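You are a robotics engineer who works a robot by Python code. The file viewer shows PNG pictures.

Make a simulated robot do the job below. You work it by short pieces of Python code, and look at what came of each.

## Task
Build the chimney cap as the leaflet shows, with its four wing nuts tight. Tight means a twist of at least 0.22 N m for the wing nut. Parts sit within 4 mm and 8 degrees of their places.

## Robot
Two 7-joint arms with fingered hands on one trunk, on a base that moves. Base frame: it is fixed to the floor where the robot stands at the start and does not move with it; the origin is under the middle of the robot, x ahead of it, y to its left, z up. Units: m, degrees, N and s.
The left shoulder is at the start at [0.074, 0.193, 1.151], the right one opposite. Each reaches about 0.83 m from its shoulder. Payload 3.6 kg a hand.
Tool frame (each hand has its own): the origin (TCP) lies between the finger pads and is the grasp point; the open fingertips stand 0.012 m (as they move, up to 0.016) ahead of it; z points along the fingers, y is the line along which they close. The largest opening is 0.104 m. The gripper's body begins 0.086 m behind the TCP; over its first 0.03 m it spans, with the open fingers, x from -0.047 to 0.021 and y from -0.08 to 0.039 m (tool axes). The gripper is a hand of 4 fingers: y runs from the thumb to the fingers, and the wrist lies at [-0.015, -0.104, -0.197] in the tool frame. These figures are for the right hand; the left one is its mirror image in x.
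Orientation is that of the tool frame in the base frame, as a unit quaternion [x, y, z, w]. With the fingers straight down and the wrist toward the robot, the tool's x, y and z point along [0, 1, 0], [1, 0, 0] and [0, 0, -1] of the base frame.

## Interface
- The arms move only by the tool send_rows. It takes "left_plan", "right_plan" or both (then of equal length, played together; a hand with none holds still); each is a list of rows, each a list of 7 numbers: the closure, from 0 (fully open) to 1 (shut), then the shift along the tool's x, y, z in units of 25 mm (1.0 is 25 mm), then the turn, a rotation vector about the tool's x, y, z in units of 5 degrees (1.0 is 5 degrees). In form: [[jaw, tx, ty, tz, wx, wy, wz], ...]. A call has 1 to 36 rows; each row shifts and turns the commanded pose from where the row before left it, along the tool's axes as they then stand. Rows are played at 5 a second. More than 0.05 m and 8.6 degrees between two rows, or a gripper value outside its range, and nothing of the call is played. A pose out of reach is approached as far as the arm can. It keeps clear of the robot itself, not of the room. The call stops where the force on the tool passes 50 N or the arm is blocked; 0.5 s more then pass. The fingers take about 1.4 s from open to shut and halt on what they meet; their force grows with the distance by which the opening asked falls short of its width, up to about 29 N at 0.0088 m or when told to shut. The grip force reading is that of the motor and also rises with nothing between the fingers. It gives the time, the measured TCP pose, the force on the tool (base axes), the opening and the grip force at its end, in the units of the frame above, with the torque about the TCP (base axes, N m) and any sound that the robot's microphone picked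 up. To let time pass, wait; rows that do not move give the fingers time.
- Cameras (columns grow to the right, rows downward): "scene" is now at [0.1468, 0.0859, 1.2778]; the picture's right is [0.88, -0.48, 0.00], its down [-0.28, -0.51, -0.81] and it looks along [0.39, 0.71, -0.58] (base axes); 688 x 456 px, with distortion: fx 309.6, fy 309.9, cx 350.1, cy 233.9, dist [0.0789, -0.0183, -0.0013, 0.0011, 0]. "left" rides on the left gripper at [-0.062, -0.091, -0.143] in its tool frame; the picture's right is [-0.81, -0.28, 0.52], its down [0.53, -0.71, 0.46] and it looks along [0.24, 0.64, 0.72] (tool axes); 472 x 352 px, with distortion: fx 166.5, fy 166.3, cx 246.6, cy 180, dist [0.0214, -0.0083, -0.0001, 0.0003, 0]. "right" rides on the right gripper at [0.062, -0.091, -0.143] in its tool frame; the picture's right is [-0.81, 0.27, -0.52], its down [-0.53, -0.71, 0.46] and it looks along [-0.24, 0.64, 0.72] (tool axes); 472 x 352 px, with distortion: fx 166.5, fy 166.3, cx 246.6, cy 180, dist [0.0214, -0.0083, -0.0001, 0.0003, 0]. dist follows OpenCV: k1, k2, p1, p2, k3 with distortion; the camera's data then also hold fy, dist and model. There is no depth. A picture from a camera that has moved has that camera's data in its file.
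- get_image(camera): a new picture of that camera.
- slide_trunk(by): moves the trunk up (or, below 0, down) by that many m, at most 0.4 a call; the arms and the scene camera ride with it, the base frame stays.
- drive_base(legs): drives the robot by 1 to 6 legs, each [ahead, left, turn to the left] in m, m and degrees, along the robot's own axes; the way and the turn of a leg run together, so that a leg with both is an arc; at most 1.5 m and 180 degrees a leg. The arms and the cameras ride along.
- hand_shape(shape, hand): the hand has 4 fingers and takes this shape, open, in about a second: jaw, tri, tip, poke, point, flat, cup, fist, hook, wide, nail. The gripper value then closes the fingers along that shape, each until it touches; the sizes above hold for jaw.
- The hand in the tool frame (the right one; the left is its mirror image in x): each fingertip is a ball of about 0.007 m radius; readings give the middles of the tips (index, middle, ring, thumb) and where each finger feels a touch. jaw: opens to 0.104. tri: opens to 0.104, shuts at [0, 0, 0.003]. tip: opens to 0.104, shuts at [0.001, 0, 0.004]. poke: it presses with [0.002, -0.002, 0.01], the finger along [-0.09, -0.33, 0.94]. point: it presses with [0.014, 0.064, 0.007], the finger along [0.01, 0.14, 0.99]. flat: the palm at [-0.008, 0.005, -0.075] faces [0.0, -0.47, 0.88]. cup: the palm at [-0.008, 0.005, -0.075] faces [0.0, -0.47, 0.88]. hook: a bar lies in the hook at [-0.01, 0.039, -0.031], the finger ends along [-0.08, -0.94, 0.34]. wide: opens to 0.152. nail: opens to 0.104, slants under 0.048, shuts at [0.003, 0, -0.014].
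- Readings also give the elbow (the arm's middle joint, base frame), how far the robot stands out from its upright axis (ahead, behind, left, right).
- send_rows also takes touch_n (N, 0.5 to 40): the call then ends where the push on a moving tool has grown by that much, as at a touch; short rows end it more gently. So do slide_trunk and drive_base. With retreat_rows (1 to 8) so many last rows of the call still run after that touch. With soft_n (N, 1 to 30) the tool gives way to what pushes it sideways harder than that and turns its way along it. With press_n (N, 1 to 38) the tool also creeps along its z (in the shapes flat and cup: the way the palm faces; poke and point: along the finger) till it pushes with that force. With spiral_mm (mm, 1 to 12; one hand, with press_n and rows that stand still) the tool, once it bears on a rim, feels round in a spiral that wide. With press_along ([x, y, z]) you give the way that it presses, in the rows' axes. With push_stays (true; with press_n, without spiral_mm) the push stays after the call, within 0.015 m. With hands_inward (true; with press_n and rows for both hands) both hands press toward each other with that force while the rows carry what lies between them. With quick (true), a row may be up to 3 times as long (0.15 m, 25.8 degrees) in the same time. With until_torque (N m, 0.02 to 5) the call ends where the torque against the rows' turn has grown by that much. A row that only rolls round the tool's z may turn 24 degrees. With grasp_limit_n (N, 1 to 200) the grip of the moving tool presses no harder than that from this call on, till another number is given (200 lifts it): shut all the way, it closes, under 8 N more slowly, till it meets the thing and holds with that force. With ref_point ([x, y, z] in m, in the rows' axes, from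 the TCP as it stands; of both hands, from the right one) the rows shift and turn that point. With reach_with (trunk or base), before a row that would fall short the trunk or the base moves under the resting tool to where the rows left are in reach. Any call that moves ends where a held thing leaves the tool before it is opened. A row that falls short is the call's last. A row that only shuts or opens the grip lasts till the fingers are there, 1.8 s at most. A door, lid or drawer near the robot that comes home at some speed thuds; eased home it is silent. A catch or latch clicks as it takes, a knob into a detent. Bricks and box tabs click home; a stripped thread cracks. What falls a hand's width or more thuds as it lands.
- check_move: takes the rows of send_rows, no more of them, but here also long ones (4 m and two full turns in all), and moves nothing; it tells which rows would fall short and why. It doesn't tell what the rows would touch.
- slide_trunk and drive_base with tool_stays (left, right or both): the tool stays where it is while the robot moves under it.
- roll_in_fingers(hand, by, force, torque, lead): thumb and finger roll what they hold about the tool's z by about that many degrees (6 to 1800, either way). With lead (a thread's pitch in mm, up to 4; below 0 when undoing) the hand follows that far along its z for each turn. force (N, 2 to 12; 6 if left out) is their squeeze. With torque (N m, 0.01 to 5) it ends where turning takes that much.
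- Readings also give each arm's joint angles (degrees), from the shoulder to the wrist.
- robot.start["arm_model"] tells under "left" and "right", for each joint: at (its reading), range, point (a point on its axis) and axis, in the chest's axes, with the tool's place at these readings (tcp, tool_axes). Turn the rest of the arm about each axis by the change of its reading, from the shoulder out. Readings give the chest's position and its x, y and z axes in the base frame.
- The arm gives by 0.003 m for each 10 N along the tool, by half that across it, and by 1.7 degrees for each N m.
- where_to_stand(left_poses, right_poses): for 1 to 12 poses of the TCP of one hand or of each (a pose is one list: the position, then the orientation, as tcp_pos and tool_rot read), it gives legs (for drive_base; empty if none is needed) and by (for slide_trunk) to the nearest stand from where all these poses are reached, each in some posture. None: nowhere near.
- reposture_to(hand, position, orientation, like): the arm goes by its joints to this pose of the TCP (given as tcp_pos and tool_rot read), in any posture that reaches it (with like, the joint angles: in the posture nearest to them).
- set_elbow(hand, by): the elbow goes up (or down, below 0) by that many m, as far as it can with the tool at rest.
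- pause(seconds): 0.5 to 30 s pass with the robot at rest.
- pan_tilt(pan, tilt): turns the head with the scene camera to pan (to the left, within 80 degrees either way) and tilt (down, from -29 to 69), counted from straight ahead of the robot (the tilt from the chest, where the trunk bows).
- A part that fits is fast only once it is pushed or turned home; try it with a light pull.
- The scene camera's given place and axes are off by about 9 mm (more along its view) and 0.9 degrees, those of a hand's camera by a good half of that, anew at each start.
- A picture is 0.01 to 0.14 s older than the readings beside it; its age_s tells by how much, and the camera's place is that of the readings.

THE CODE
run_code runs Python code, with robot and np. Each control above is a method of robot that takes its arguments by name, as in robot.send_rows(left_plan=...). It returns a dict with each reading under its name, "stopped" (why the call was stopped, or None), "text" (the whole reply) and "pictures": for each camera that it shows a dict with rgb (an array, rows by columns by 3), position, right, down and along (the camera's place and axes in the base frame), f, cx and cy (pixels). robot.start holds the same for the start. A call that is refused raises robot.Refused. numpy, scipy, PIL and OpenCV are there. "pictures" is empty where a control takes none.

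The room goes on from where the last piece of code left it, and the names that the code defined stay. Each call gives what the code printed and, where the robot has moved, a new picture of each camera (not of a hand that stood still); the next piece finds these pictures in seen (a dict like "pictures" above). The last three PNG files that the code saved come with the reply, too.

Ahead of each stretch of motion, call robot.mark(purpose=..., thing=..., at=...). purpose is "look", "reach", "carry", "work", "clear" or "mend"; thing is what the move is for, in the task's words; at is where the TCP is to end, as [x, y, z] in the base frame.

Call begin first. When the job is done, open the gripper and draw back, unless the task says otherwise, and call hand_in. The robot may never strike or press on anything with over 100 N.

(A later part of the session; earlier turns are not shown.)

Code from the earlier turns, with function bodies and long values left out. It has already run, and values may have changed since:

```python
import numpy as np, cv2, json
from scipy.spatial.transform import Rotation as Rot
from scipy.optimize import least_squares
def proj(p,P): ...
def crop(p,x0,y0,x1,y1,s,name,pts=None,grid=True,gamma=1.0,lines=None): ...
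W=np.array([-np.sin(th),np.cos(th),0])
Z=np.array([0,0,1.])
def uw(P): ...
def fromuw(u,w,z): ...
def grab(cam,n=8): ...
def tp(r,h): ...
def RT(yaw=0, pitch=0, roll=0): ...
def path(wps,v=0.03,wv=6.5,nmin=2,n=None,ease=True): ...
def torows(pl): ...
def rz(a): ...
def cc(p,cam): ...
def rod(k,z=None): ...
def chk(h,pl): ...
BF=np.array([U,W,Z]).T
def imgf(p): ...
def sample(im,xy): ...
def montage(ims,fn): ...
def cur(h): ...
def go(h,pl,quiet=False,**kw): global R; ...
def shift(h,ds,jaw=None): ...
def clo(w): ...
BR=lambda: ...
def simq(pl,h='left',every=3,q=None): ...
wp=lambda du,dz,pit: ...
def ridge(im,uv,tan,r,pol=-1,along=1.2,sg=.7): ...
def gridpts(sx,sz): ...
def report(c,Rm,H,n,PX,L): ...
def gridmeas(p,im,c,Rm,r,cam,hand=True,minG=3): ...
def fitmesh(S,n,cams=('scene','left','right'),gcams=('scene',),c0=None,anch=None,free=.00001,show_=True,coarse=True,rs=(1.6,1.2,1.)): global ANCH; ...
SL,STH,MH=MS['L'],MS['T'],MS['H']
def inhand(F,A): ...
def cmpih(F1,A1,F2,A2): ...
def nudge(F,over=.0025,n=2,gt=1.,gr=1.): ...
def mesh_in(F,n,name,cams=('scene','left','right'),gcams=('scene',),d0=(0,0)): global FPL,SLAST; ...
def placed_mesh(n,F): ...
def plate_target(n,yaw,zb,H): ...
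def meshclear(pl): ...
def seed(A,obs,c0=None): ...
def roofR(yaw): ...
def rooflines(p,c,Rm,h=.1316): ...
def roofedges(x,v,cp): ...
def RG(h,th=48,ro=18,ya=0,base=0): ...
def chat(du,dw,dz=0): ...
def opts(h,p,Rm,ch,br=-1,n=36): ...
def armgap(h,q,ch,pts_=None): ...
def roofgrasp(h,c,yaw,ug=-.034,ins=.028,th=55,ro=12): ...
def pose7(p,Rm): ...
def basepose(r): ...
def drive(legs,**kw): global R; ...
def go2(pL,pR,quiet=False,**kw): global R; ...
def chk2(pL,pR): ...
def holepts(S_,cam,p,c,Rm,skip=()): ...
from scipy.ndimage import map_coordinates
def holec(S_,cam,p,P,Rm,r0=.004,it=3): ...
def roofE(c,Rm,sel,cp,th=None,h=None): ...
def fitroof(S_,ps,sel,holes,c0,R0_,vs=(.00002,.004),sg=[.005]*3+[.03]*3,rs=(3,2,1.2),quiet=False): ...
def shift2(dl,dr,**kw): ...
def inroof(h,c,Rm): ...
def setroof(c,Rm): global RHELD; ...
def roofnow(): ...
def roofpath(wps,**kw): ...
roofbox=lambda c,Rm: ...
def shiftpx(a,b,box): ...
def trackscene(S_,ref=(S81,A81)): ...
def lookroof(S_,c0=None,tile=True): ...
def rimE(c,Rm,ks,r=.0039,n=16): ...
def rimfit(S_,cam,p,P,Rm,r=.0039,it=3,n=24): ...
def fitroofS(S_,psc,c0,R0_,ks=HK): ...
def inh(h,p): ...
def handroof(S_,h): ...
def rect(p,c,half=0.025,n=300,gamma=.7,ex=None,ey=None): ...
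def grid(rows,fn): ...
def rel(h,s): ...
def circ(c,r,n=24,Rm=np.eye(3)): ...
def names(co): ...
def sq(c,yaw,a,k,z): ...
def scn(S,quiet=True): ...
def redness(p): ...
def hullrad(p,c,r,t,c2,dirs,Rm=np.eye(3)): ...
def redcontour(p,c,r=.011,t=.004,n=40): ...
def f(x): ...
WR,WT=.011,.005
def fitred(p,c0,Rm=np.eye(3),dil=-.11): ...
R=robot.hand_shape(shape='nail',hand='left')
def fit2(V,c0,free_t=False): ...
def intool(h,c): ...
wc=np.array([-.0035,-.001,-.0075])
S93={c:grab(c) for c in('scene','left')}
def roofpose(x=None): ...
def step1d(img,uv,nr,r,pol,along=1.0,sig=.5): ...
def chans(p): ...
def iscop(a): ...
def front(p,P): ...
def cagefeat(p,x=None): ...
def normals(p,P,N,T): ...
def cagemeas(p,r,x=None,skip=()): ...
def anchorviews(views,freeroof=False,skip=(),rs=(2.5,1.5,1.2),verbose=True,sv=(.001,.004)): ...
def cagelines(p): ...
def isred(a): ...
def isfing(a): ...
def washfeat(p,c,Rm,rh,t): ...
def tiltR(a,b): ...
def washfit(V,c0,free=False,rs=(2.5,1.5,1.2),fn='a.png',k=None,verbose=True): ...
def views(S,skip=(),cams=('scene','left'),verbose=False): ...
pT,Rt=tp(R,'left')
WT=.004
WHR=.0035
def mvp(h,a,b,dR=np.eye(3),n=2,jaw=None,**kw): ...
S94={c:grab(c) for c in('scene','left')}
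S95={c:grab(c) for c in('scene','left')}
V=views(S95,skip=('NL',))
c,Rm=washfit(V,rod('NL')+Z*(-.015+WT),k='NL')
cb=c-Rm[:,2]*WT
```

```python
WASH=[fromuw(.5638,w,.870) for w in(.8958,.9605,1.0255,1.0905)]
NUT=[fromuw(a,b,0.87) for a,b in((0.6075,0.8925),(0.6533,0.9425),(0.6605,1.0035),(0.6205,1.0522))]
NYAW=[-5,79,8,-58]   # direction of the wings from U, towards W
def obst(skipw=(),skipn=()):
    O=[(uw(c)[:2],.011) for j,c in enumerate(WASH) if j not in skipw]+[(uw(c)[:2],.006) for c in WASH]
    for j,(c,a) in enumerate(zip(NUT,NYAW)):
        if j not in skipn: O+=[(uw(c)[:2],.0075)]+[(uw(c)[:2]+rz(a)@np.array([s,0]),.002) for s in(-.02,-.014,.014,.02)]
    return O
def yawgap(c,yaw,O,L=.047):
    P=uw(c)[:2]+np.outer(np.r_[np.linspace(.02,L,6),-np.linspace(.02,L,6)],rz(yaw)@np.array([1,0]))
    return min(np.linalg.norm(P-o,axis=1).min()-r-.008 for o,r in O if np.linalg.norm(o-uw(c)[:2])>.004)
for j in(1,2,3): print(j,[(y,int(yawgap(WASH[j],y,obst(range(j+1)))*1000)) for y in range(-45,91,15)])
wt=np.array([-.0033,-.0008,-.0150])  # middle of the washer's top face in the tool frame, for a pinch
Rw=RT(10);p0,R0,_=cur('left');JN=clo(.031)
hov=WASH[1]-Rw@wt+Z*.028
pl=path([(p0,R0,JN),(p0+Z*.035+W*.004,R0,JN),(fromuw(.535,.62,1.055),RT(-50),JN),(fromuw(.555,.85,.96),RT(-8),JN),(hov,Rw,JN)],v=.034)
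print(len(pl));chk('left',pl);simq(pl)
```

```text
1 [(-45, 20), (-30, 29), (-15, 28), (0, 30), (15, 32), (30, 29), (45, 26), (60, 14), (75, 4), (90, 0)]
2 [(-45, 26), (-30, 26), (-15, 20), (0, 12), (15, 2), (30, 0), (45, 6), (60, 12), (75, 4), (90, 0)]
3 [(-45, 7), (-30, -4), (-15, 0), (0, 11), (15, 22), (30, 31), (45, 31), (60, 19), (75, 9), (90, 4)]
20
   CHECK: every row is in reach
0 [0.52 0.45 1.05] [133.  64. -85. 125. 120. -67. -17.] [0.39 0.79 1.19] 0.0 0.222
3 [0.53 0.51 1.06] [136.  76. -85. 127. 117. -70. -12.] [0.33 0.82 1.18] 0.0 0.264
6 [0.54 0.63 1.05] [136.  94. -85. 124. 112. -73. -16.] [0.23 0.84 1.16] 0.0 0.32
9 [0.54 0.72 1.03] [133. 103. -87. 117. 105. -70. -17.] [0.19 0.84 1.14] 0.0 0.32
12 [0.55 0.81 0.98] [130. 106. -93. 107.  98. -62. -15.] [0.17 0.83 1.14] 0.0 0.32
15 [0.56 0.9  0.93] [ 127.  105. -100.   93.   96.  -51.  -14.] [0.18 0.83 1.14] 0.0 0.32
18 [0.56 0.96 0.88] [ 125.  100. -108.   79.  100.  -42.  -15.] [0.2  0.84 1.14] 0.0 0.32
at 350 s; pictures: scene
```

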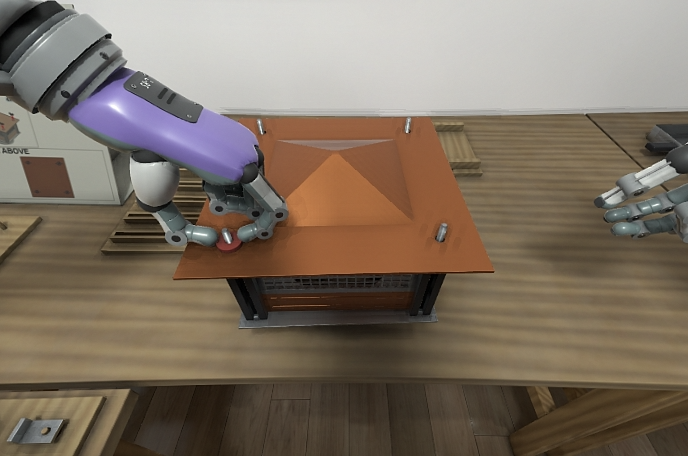

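```python
Rw=RT(-15);hov=WASH[1]-Rw@wt+Z*.024
pl=path([(p0,R0,JN),(p0+Z*.035+W*.003,R0,JN),(fromuw(.535,.62,1.055),RT(-55),JN),(fromuw(.558,.87,.955),RT(-22),JN),(hov,Rw,JN)],v=.034)
chk('left',pl)
robot.mark(purpose='clear',thing='red washer',at=[float(x) for x in pl[2][0]])
rows=torows(pl)
go('left',[[JN,0,0,0,0,0,0]])
robot.mark(purpose='reach',thing='red washer',at=[float(x) for x in WASH[1]-Rw@wt])
go('left',rows);print(R['left_fingertips'])
S96={c:grab(c) for c in('scene','left')}
def redcontour(p,c,r=.011,t=.004,n=40):
    c2=proj(p,c-Z*t/2);th=np.arange(n)*2*np.pi/n;dirs=np.c_[np.cos(th),np.sin(th)];r0=hullrad(p,c,r,t,c2,dirs)
    a=imgf(p);rd=redness(p);out=np.full(n,np.nan)
    for i in range(n):
        s=r0[i]+np.arange(-3.5,4.01,.1);xy=c2+s[:,None]*dirs[i]
        if xy[:,0].max()>a.shape[1]-2 or xy[:,1].max()>a.shape[0]-2 or xy.min()<1: continue
        v=map_coordinates(rd,[xy[:,1],xy[:,0]],order=1);hi=v[:12].max();lo=v[-10:].mean()
        if hi<.15 or lo>.13 or lo<0.02 or v.min()<.02: continue
        k=np.where(v>(hi+lo)/2)[0].max();out[i]=s[k]+.05
    return c2,dirs,out
def seewash(j,S,fn='a.png'):
    p=cc(S['left'],'left');c,n_,e_=fitred(p,WASH[j]);print('washer',uw(c),n_,round(e_,2),'in tool',intool('left',c))
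    uv=proj(p,c);crop(p,uv[0]-45,uv[1]-45,uv[0]+35,uv[1]+30,10,fn,lines=[proj(p,circ(c,WR)),proj(p,circ(c-Z*WT,WR))],gamma=.7);return c
cW=seewash(1,S96)
```

```text
CHECK: every row is in reach
t=350.9 stop=None left uw=[0.5215 0.446  1.0318] F(uwz)=[-0.6  0.2 -0.6] T=[0.02 0.03 0.01] w=0.031 ff=0.0 q=[130.7, 64.6, -86.9, 125.8, 117.9, -65.2, -17.6]
    left_mean force: [-0.21, -0.26, -0.04]
t=355.6 stop=None left uw=[0.5648 0.962  0.8804] F(uwz)=[-0.1  0.7  0.3] T=[-0.02  0.02  0.  ] w=0.0312 ff=0.1 q=[116.8, 93.3, -100.7, 63.2, 128.3, -54.4, -58.7]
[[-0.002, 0.0232, -0.0136], [0.0099, -0.004, -0.0471], [0.0246, -0.0069, -0.055], [-0.0026, -0.0232, -0.0155]]
washer [0.5658 0.9626 0.87  ] 31 0.34 in tool [ 0.8  0.8 10.4]
at 356 s; pictures: scene, left, a.png
```

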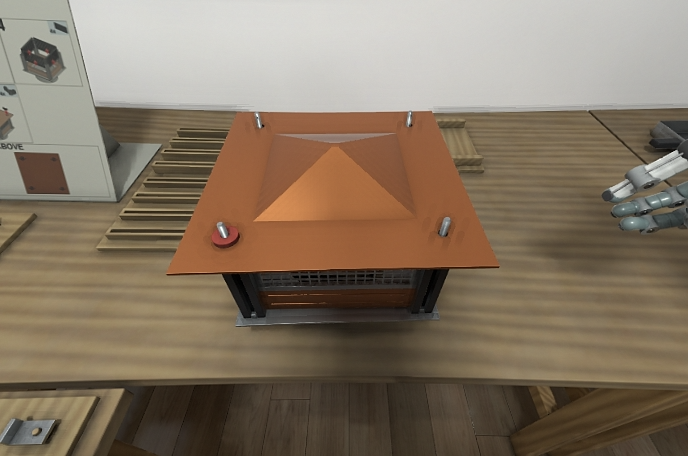

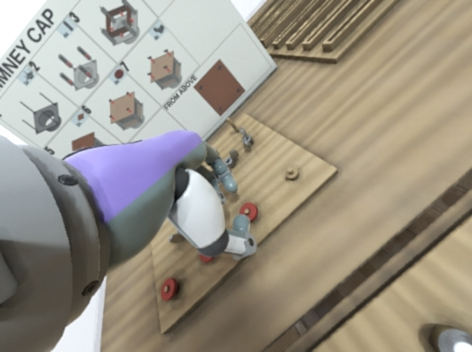

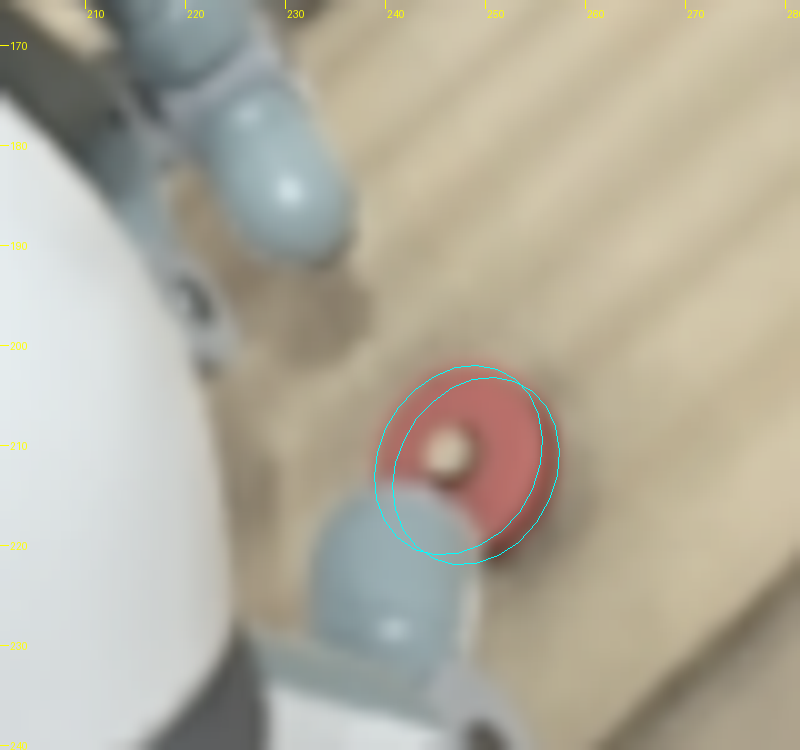

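```python
WASH=[fromuw(.5638,w,.8705) for w in(.8958,.9605,1.0255,1.0905)]
cW=fromuw(.5650,.9620,.8705);wt=np.array([-.0028,-.0005,-.0160])
go('left',path([cur('left'),(cW-Rw@wt,Rw,JN)],n=4))
S97={'left':grab('left')};cW=seewash(1,S97);print(R['left_fingertips'],uw(cur('left')[0]))
```

```text
t=356.7 stop=None left uw=[0.5674 0.9658 0.854 ] F(uwz)=[ 0.4 -0.6  0.1] T=[ 0.02  0.02 -0.02] w=0.0312 ff=0.1 q=[112.0, 90.4, -104.1, 59.6, 136.4, -50.2, -64.8]
washer [0.5649 0.9612 0.8705] 29 0.18 in tool [ -5.1  -1.3 -16.5]
[[-0.002, 0.0232, -0.0136], [0.0099, -0.004, -0.0471], [0.0246, -0.0069, -0.055], [-0.0026, -0.0232, -0.0155]] [0.5665 0.9648 0.8544]
at 357 s; pictures: scene, left, a.png
```

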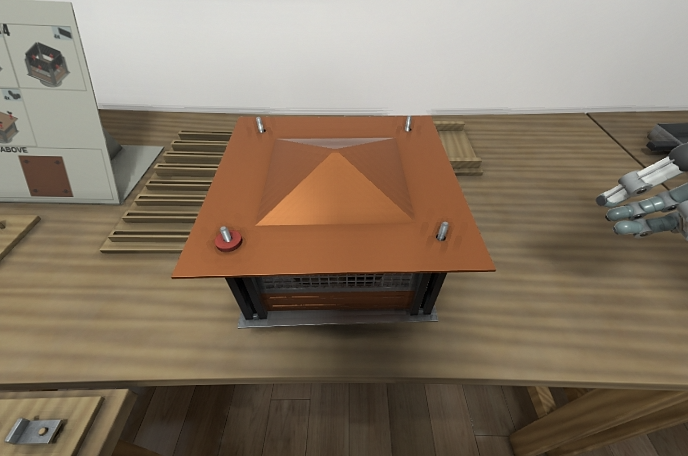

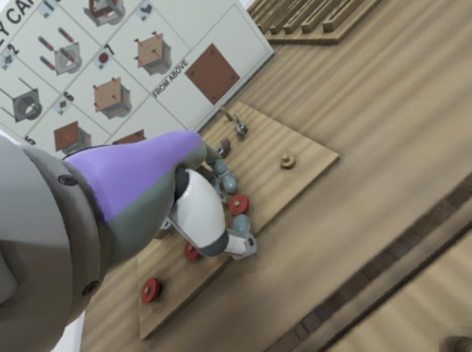

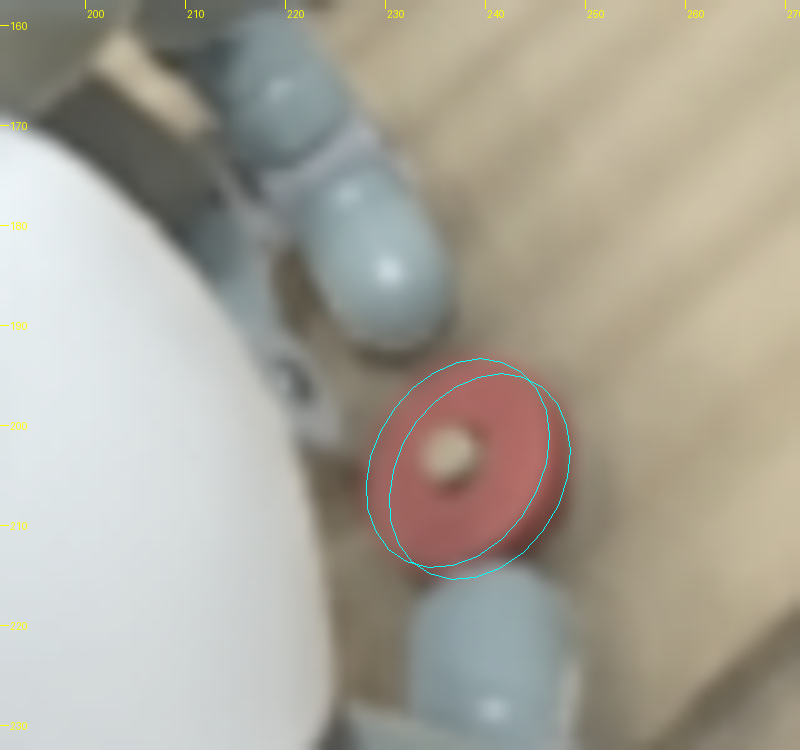

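```python
go('left',[[JN,-0.065,0,0,0,0,0],[1,0,0,0,0,0,0],[1,0,0,0,0,0,0],[1,0,0,0,0,0,0],[1,0,0,0,0,0,0]],grasp_limit_n=5)
print(R['left_fingertips'])
S98={'left':grab('left')};cW=seewash(1,S98)
```

```text
t=359.0 stop=None left uw=[0.5673 0.9621 0.8536] F(uwz)=[-0.3 -0.2  1.2] T=[ 0.06  0.01 -0.02] w=0.0144 ff=4.6 q=[112.0, 90.8, -103.9, 60.5, 135.9, -49.8, -64.2]
    left_mean force: [-0.18, -0.14, 0.39]
    left_touch: [[-0.0024, 0.0057, -0.0126], -, -, [-0.003, -0.0139, -0.0151]]
[[-0.0042, 0.0105, -0.0128], [0.0092, -0.0033, -0.0553], [0.0251, -0.0063, -0.0627], [-0.0017, -0.02, -0.0151]]
washer [0.5648 0.9613 0.8705] 24 0.13 in tool [ -1.5  -2.3 -16.9]
at 359 s; pictures: scene, left, a.png
```

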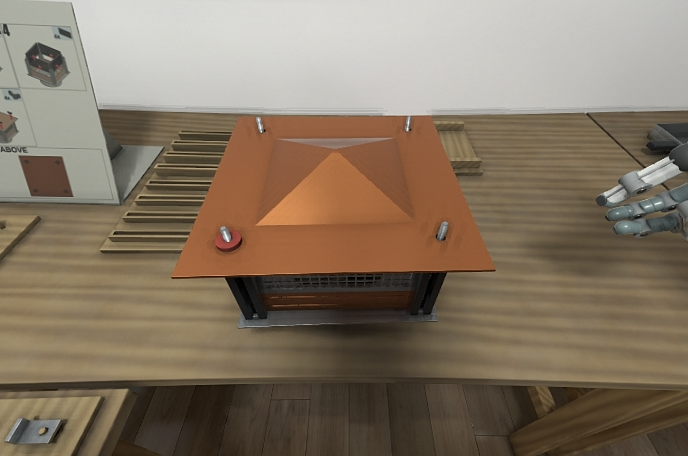

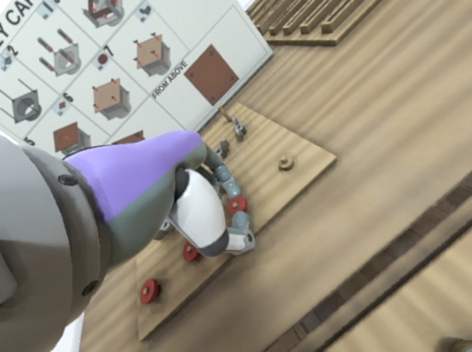

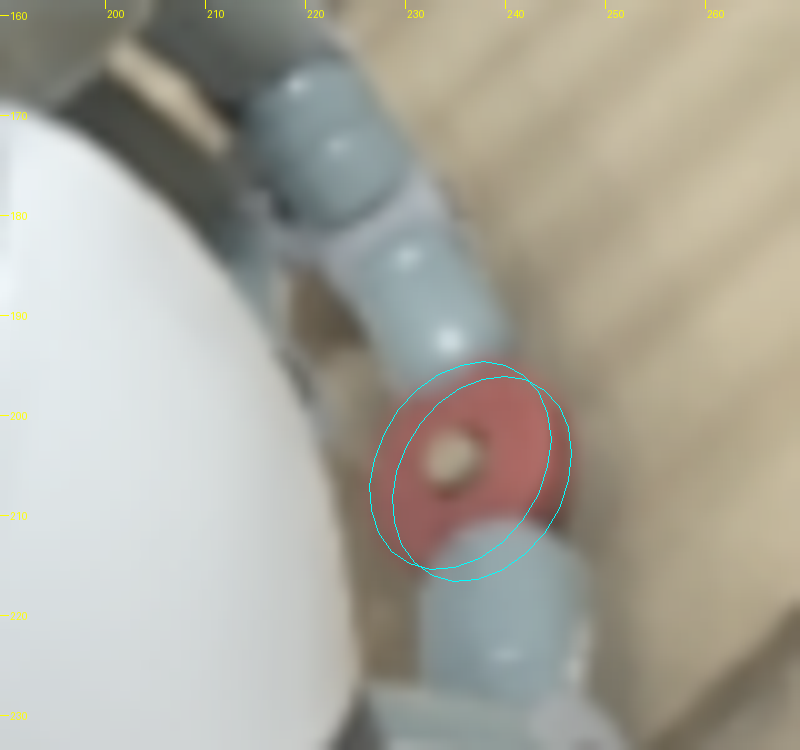

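```python
robot.mark(purpose='carry',thing='red washer',at=[float(x) for x in rod('FL',1.05)])
go('left',shift('left',[(0,0,.003),(0,0,.005),(0,0,.008)]));print(R['left_fingertips'])
S99={'left':grab('left')};p=cc(S99['left'],'left');pT,Rt=tp(R,'left')
c,n_,e_=fitred(p,pT+Rt@np.array([-.002,-.003,-.016]));print(n_,e_,intool('left',c));crop(p,200,165,275,235,10,'a.png',gamma=.7,lines=[proj(p,circ(c,WR)),proj(p,circ(c-Z*WT,WR))]);
```

```text
t=359.9 stop=None left uw=[0.5677 0.9628 0.8698] F(uwz)=[-0.3  0.5 -0.4] T=[ 0.01 -0.03  0.01] w=0.0143 ff=5.0 q=[113.2, 91.8, -101.6, 61.3, 132.3, -52.0, -61.7]
    left_touch: [[-0.0032, 0.0058, -0.0131], -, -, [-0.0027, -0.0138, -0.0152]]
[[-0.0042, 0.0105, -0.0128], [0.0088, -0.003, -0.0564], [0.0248, -0.0044, -0.064], [-0.0017, -0.02, -0.0151]]
24 0.16415989528780128 [ -2.1  -2.7 -16. ]
at 360 s; pictures: scene, left, a.png
```

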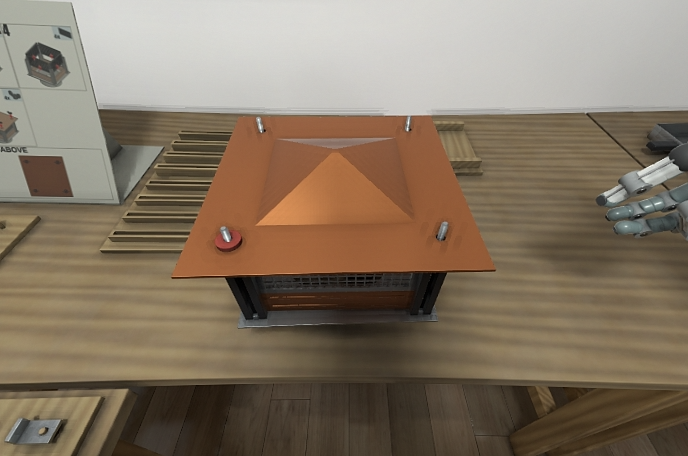

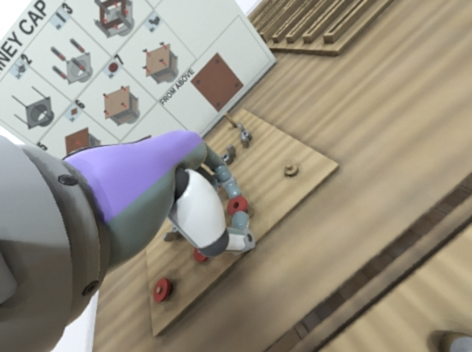

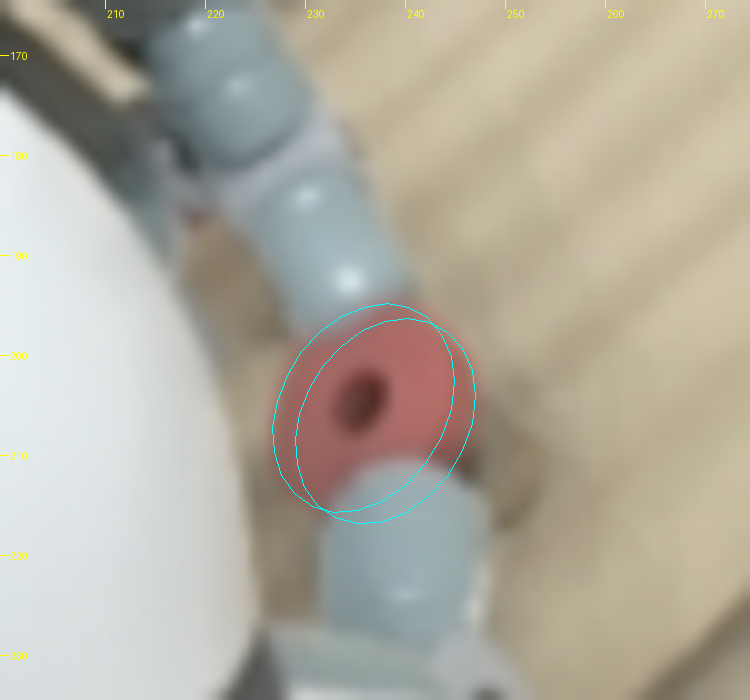

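```python
wc=np.array([-.0018,-.0030,-.012]);Rp=RT(-80)
def carrywash(k,wc,Rp,via,gap=.0022):
    tg=rod(k)+Z*gap-Rp@wc;p0,R0,_=cur('left')
    pl=path([(p0,R0,1)]+via+[(tg+W*.012+Z*.017,Rp,1),(tg,Rp,1)],v=.03)
    rows=torows(pl[:-1])+torows(path([pl[-2],pl[-1]],n=2));r=robot.check_move(left_plan=rows);print(len(rows),r['text'][:200])
    if 'every row is in reach' not in r['text']: return
    go('left',rows);print(R['left_fingertips'])
def lookwash(k,c0=None,skip=()):
    global SL,V
    SL={c:grab(c) for c in('scene','left')};V=views(SL,skip=skip);pT,Rt,_=cur('left')
    c,Rm=washfit(V,pT+Rt@wc+Z*WT if c0 is None else c0,k=k);cb=c-Rm[:,2]*WT
    print('washer underside - rod tip',(BF.T@(cb-rod(k))*1e3).round(2),'in tool',intool('left',cb));return cb,Rm
carrywash('FL',wc,Rp,[(fromuw(.575,.92,.93),RT(-20),1),(fromuw(.63,.70,1.05),RT(-52),1)])
cb,Rm=lookwash('FL')
```

```text
23 every row is in reach
left fingertips at the last pose, as now bent (base frame): [[0.535, 0.64, 1.059], [0.54, 0.659, 1.103], [0.553, 0.668, 1.11], [0.522, 0.669, 1.061]]
t=365.0 stop=None left uw=[0.7111 0.4516 1.0453] F(uwz)=[-0. -1.  0.] T=[-0.02 -0.02 -0.02] w=0.0141 ff=5.0 q=[124.5, 43.2, -82.1, 81.8, 116.0, -73.5, -41.5]
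    left_touch: [[-0.0034, 0.0071, -0.0123], -, -, [-0.0027, -0.0128, -0.0141]]
[[-0.0042, 0.0105, -0.0128], [0.0088, -0.003, -0.0564], [0.0248, -0.0044, -0.064], [-0.0025, -0.0188, -0.0149]]
   scene bot:0.04±0.16(6) near:0.04±0.12(10) hole:0.05±0.09(18)
   left far:0.06±0.38(11) bot:-0.00±0.05(7) near:-0.10±0.06(5) hole:-0.14±0.09(18)
   tilt [3.4 0.2] hole r, t [3.32 4.01] dil [0.07 0.01] sd [0.16 0.13 0.16 1.54 1.  ]
washer underside - rod tip [-1.12 -0.05  4.13] in tool [ -2.2  -2.2 -13.6]
at 365 s; pictures: scene, left, a.png
```

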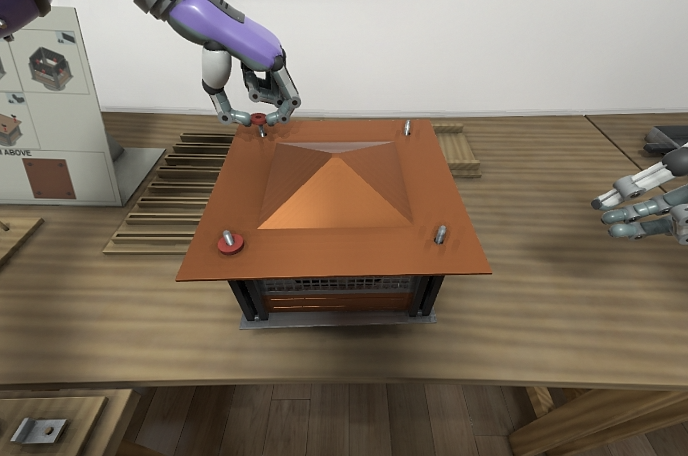

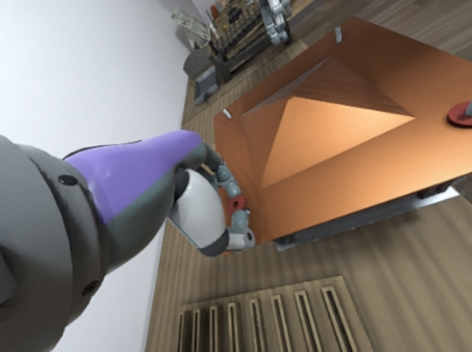

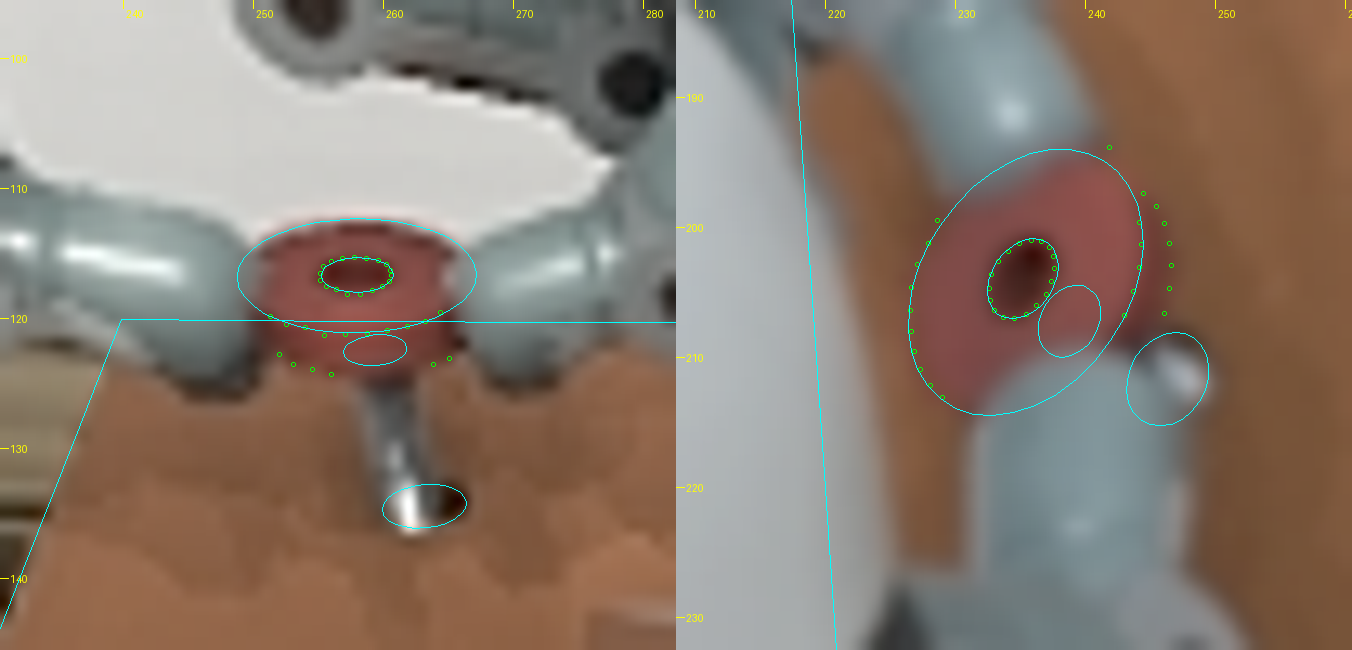

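```python
WHR=.0034
mvp('left',cb,rod('FL')+Z*.0012,n=2)
cb,Rm=lookwash('FL',rod('FL')+Z*(.0012+WT))
```

```text
t=365.5 stop=None left uw=[0.7125 0.451  1.0418] F(uwz)=[-0.6 -0.2  0.6] T=[ 0.01 -0.   -0.02] w=0.0141 ff=4.8 q=[124.2, 43.1, -82.1, 81.4, 115.9, -73.3, -41.8]
    left_touch: [[-0.0034, 0.0065, -0.0124], -, -, [-0.0024, -0.0131, -0.0153]]
   scene bot:0.13±0.12(6) near:0.07±0.15(5) hole:0.01±0.23(18)
   left far:0.02±0.16(10) bot:0.01±0.07(6) near:-0.20±0.07(4) hole:-0.13±0.18(18)
   tilt [2.  0.1] hole r, t [3.25 4.02] dil [0.25 0.06] sd [0.17 0.14 0.18 1.8  1.26]
washer underside - rod tip [ 1.05 -0.12  0.62] in tool [ -1.4  -2.6 -13.6]
at 366 s; pictures: scene, left, a.png
```

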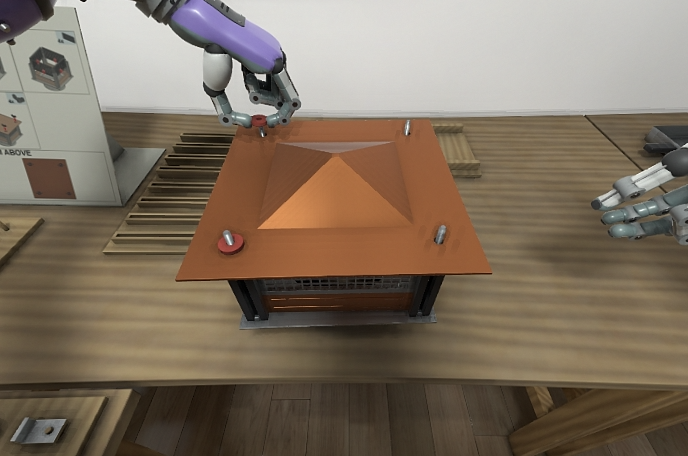

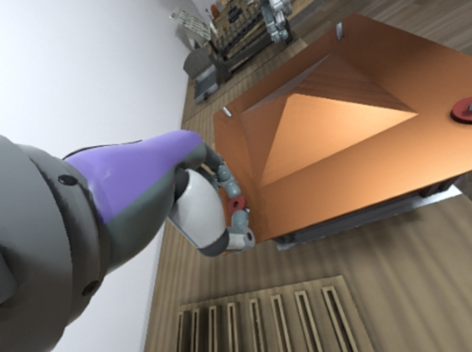

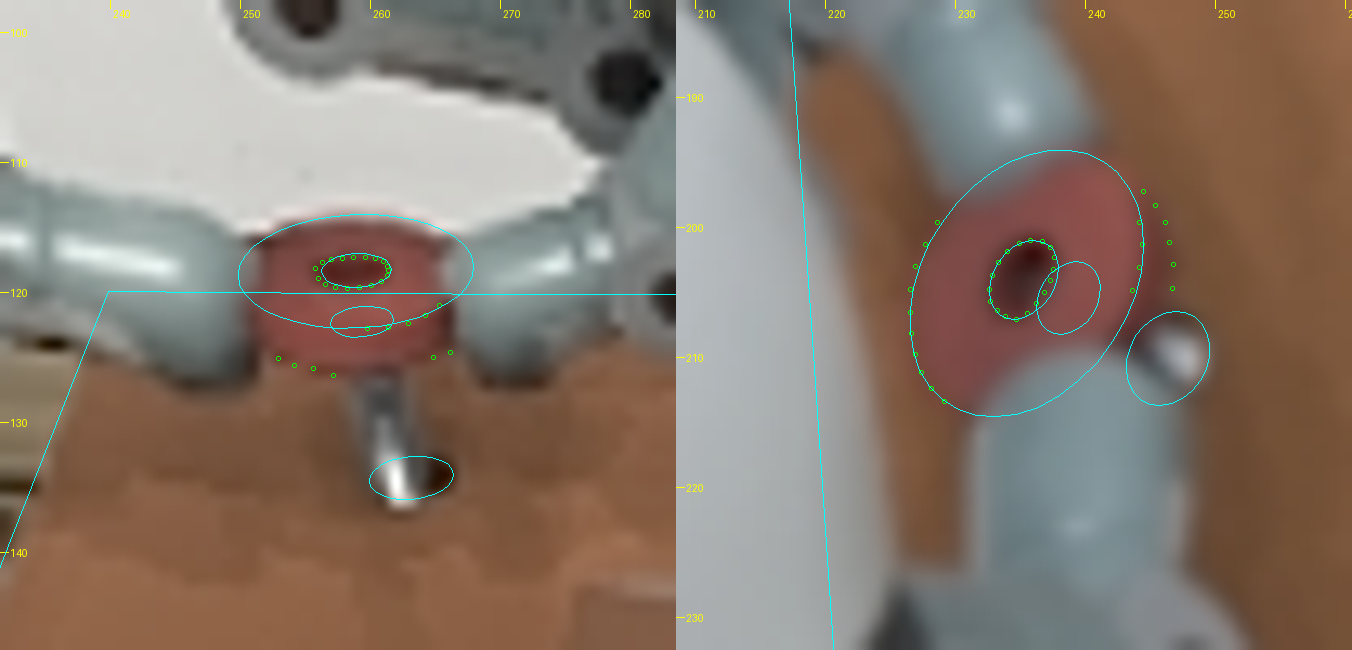

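```python
pl0=cc(SL['left'],'left');VV,_,M=anchorviews({'l':pl0},rs=(3.5,2,1.2))
crop(VV['l'],200,10,472,270,4,'b.png',lines=cagelines(VV['l']),pts=M['l'][0][M['l'][2]])
VV2,_,M2=anchorviews({'s':scn(SL)},rs=(3.5,2,1.2))
for sv in((.002,.008),(.0005,.002)):
    q=anchorviews({'l':pl0},rs=(3.5,2,1.2),sv=sv)[0]['l'];print(proj(q,rod('FL')),proj(VV['l'],rod('FL')),proj(pl0,rod('FL')))
```

```text
l rms 0.14 e0:-0.02(11) e1v:0.11(14) e2:-0.10(14) e3:0.08(20) rFL:-0.10(1) rFR:0.04(12) rNR:-0.07(11) | dv [-0.6 -0.9  0.2] [-0.15  0.15 -0.09] dil [0.03 0.27 0.57]
   s rms 0.13 e0v:0.05(30) e1:-0.01(29) e2:-0.01(21) e3:-0.00(30) rNL:-0.08(4) tNL:0.12(3) rFL:-0.07(7) rFR:0.01(12) rNR:0.02(12) tNR:-0.08(3) | dv [-0.3 -0.2 -0.1] [-0.08  0.04  0.12] dil [-0.2  -0.02  0.5 ]
   l rms 0.15 e0:-0.05(11) e1v:0.12(15) e2:-0.08(14) e3:0.03(20) rFL:-0.10(1) rFR:0.04(12) rNR:-0.06(11) | dv [-1.1 -1.   0.4] [-0.16  0.23 -0.05] dil [-0.01  0.27  0.44]
[238.8502 205.4844] [238.6701 205.3969] [238.5188 204.9067]
   l rms 0.16 e0:-0.05(11) e1v:0.12(14) e2:-0.11(14) e3:0.10(20) rFL:-0.07(1) rFR:0.08(12) rNR:-0.07(12) | dv [-0.3 -0.7  0.2] [-0.09  0.07 -0.12] dil [0.12 0.27 0.75]
[238.5121 205.2895] [238.6701 205.3969] [238.5188 204.9067]
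at 366 s; pictures: b.png
```

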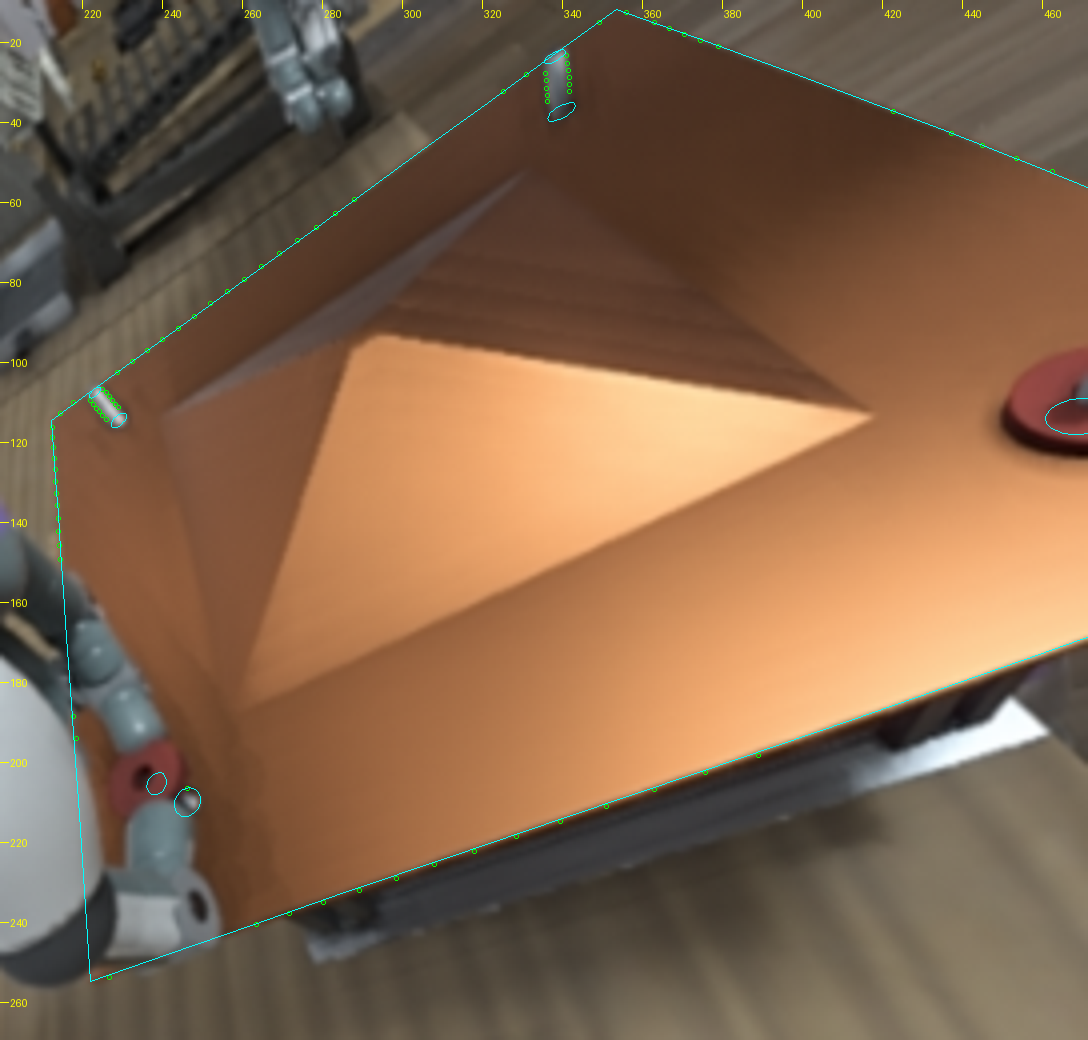

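```python
go('left',shift('left',[(-.0008,.0001,0)]))
cb,Rm=lookwash('FL',rod('FL')+Z*(.0007+WT))
```

```text
t=366.2 stop=None left uw=[0.7124 0.4519 1.042 ] F(uwz)=[-0.4 -0.4 -0.3] T=[-0.02  0.01  0.  ] w=0.0141 ff=4.8 q=[124.2, 43.1, -82.0, 81.7, 115.8, -73.2, -41.6]
    left_touch: [[-0.0033, 0.0057, -0.0124], -, -, [-0.0032, -0.0129, -0.0146]]
   scene bot:0.13±0.11(6) near:0.09±0.13(9) hole:0.01±0.11(18)
   left far:-0.04±0.16(10) bot:0.12±0.28(7) near:-0.19±0.06(5) hole:-0.15±0.19(18)
   tilt [ 3.1 -0.7] hole r, t [3.24 4.04] dil [0.23 0.03] sd [0.17 0.13 0.17 1.62 1.07]
washer underside - rod tip [-0.19 -0.69  0.56] in tool [ -2.7  -1.4 -13.3]
at 366 s; pictures: scene, a.png
```

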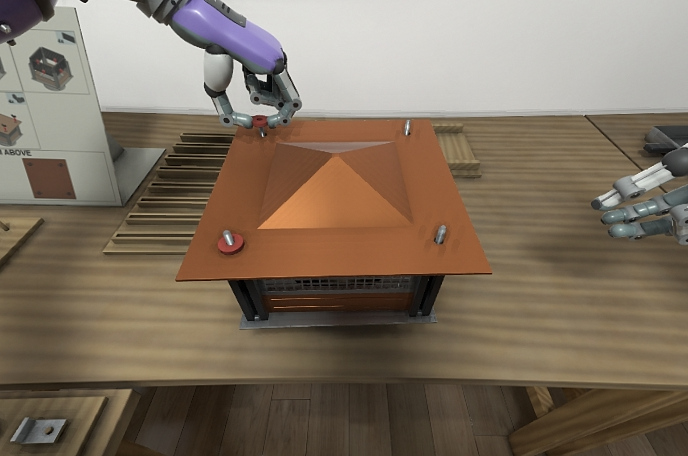

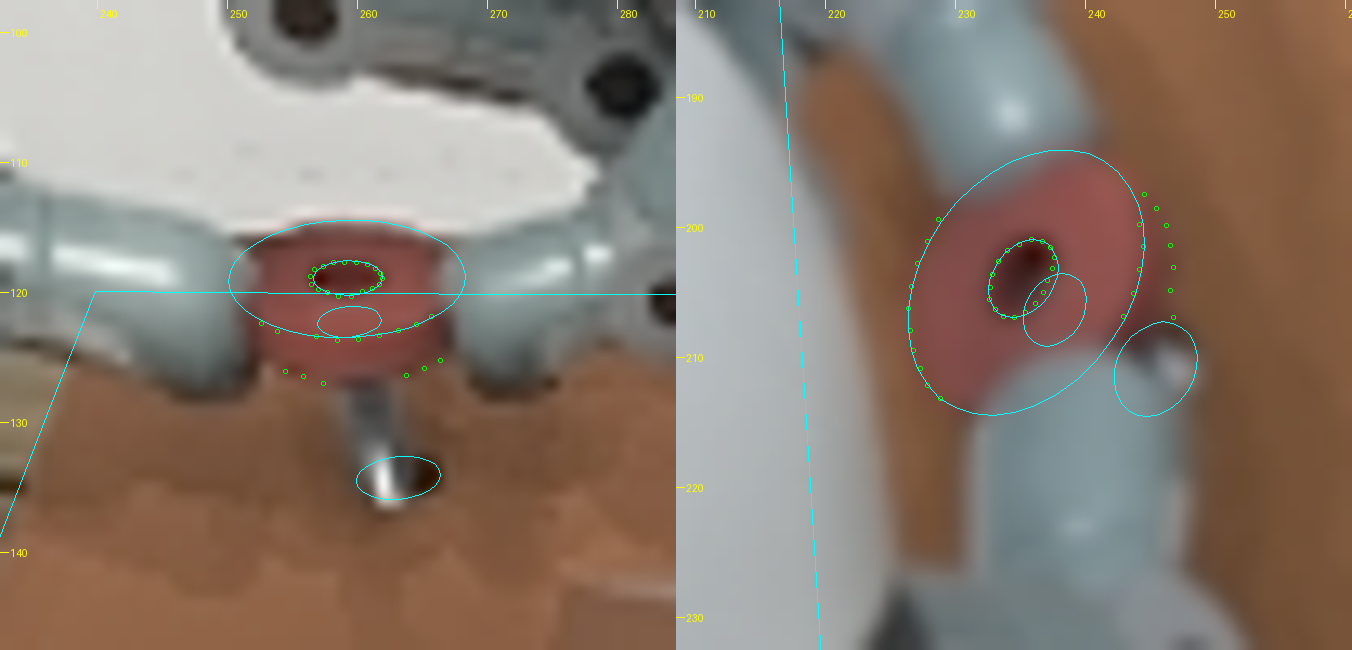

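```python
go('left',shift('left',[(0.0001,.0004,-.001),(0,0,-.0015),(0,0,-.0015),(0,0,-.002),(0,0,-.0025)]),touch_n=2)
cb,Rm=lookwash('FL',rod('FL')+Z*(-.0075+WT),skip=('FL',))
```

```text
t=367.5 stop=None left uw=[0.7117 0.452  1.034 ] F(uwz)=[-0.  -0.1  0.5] T=[ 0.01 -0.   -0.01] w=0.0141 ff=5.0 q=[123.2, 43.5, -82.0, 82.2, 115.3, -72.5, -41.9]
    left_touch: [[-0.0032, 0.0071, -0.0138], -, -, [-0.0023, -0.0124, -0.0156]]
   scene far:-0.14±0.13(8) bot:0.49±0.05(3) near:0.08±0.07(10) hole:0.12±0.21(12)
   left far:0.16±0.25(11) bot:-0.14±0.08(8) near:-0.53±0.12(5) hole:0.28±0.36(7)
   tilt [ 3.2 -2. ] hole r, t [3.86 4.01] dil [0.01 0.04] sd [0.19 0.15 0.2  1.46 1.12]
washer underside - rod tip [-0.13  0.33 -7.5 ] in tool [ -1.9  -2.2 -13.3]
at 368 s; pictures: scene, left, a.png
```

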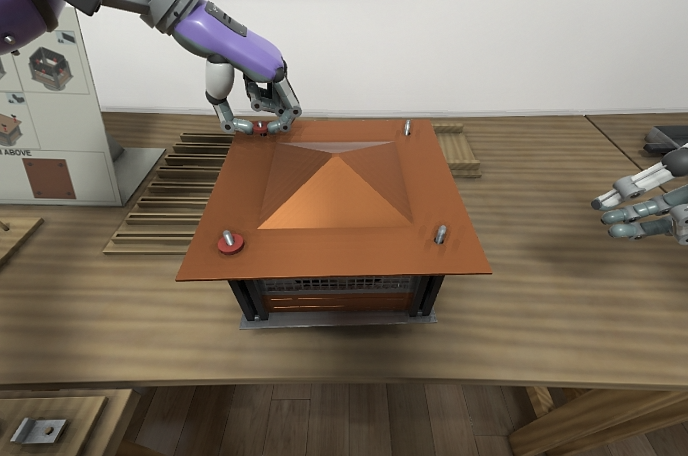

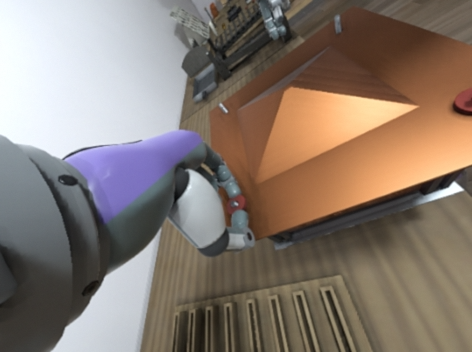

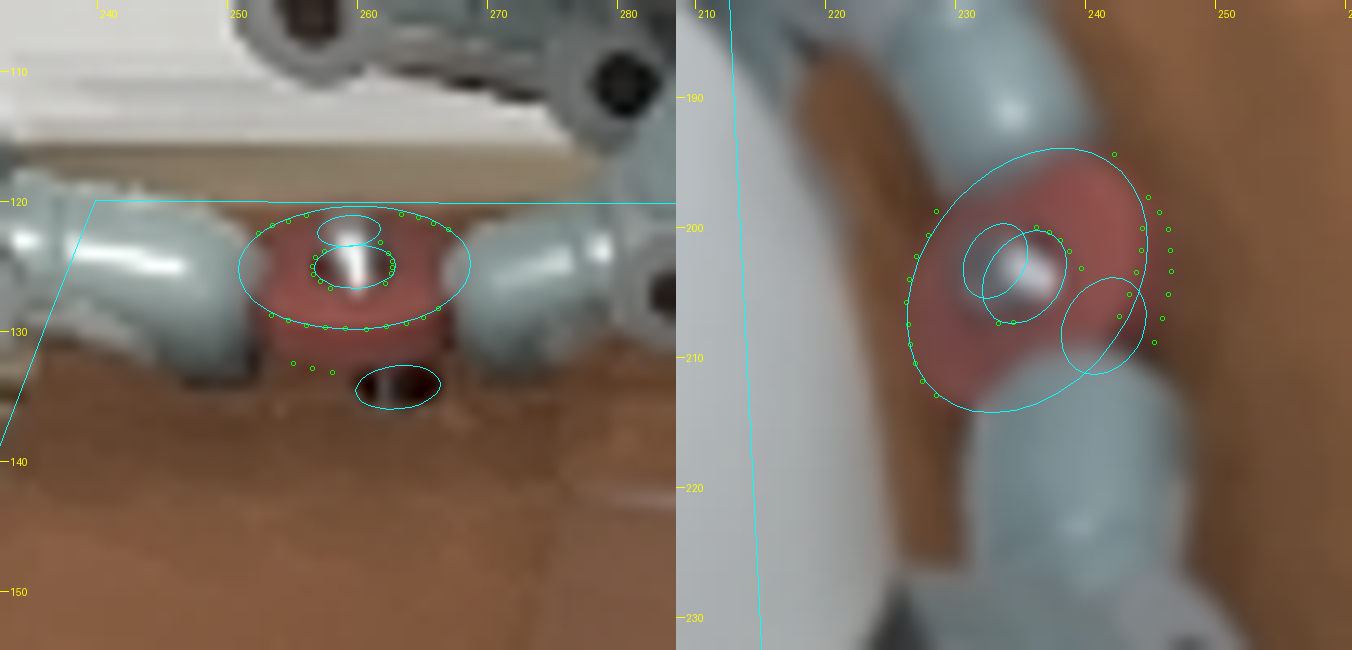

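```python
def towash(j,yaw,via):
    global Rw
    Rw=RT(yaw);p0,R0,_=cur('left');tg=WASH[j]-Rw@wt
    pl=path([(p0,R0,JN),(p0+Z*.035+W*.003,R0,JN)]+via+[(tg+Z*.045-W*.02,Rw,JN),(tg+Z*.016,Rw,JN)],v=.034)
    rows=torows(pl)+torows(path([pl[-1],(tg,Rw,JN)],n=3))
    r=robot.check_move(left_plan=rows);print(len(rows),r['text'].split('\n')[0][:300])
    if 'every row is in reach' not in r['text']: return
    robot.mark(purpose='clear',thing='red washer',at=[float(x) for x in pl[2][0]])
    go('left',[[JN,0,0,0,0,0,0]],quiet=True)
    robot.mark(purpose='reach',thing='red washer',at=[float(x) for x in tg])
    go('left',rows);print(R['left_fingertips'])
    return seewash(j,{'left':grab('left')})
WASH[2]=fromuw(.5645,1.026,.8705);WASH[3]=fromuw(.5645,1.091,.8705)
cW=towash(2,-2,[(fromuw(.66,.65,1.055),RT(-55),JN),(fromuw(.585,.90,.975),RT(-15),JN)])
```

```text
25 every row is in reach
t=374.4 stop=None left uw=[0.5675 1.0294 0.855 ] F(uwz)=[-0.3 -0.5 -0.4] T=[-0.01 -0.03 -0.04] w=0.0317 ff=0.0 q=[98.2, 81.9, -95.5, 37.5, 144.6, -51.7, -66.0]
[[-0.0023, 0.0231, -0.014], [0.0094, -0.004, -0.046], [0.0259, -0.0071, -0.0563], [-0.0022, -0.0231, -0.0154]]
washer [0.5654 1.0265 0.8705] 33 0.17 in tool [ -3.   -2.  -15.5]
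at 374 s; pictures: scene, left, a.png
```

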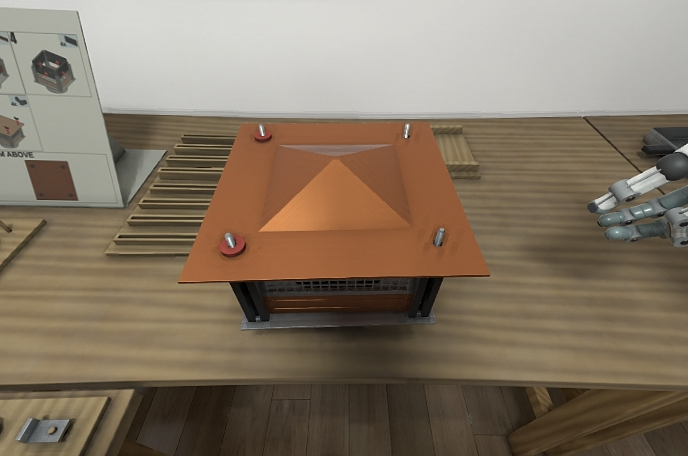

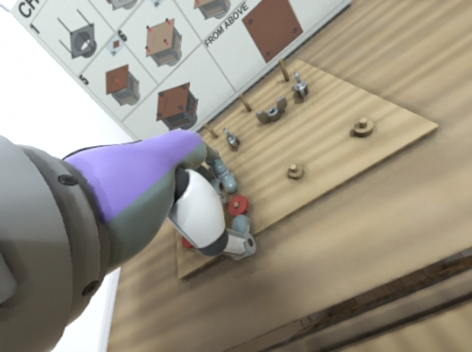

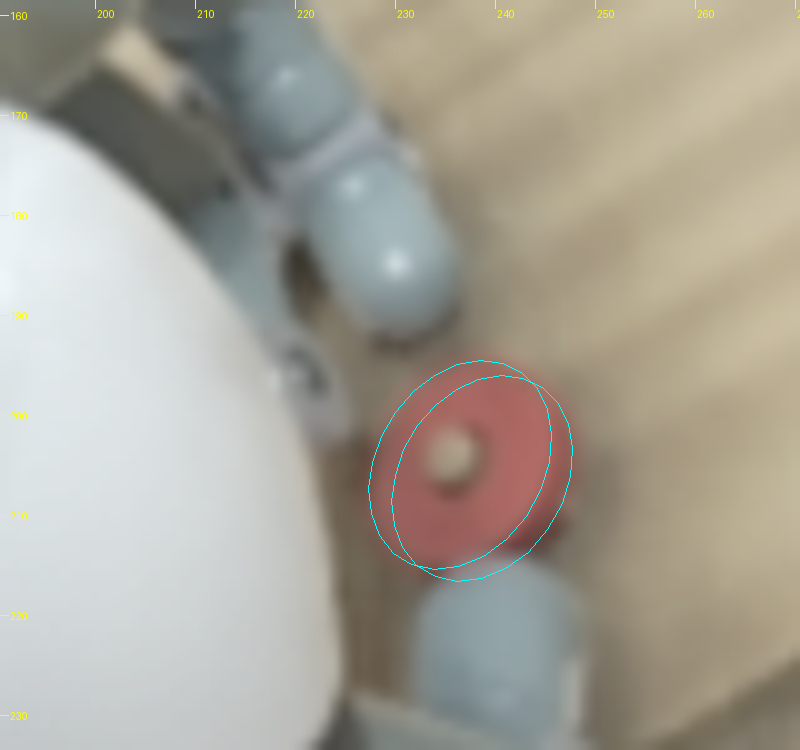

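```python
go('left',[[JN,-0.01,-0.03,0.025,0,0,0]]+[[1,0,0,0,0,0,0]]*4,grasp_limit_n=5)
print(R['left_fingertips']);cW=seewash(2,{'left':grab('left')})
```

```text
t=376.3 stop=None left uw=[0.5644 1.0292 0.8535] F(uwz)=[-1.6  0.1  0. ] T=[ 0.03 -0.05 -0.02] w=0.0154 ff=5.0 q=[98.1, 82.5, -95.4, 38.5, 144.5, -51.3, -65.9]
    left_mean force: [-1.62, 0.02, 0.34]
    left_touch: [[-0.002, 0.0095, -0.0142], -, -, [-0.0026, -0.0115, -0.0153]]
[[-0.0029, 0.0137, -0.0143], [0.0081, -0.0036, -0.0542], [0.0254, -0.0057, -0.0631], [-0.0029, -0.017, -0.0157]]
washer [0.5649 1.0262 0.8705] 24 0.26 in tool [ -3.1   0.6 -17. ]
at 376 s; pictures: scene, left, a.png
```

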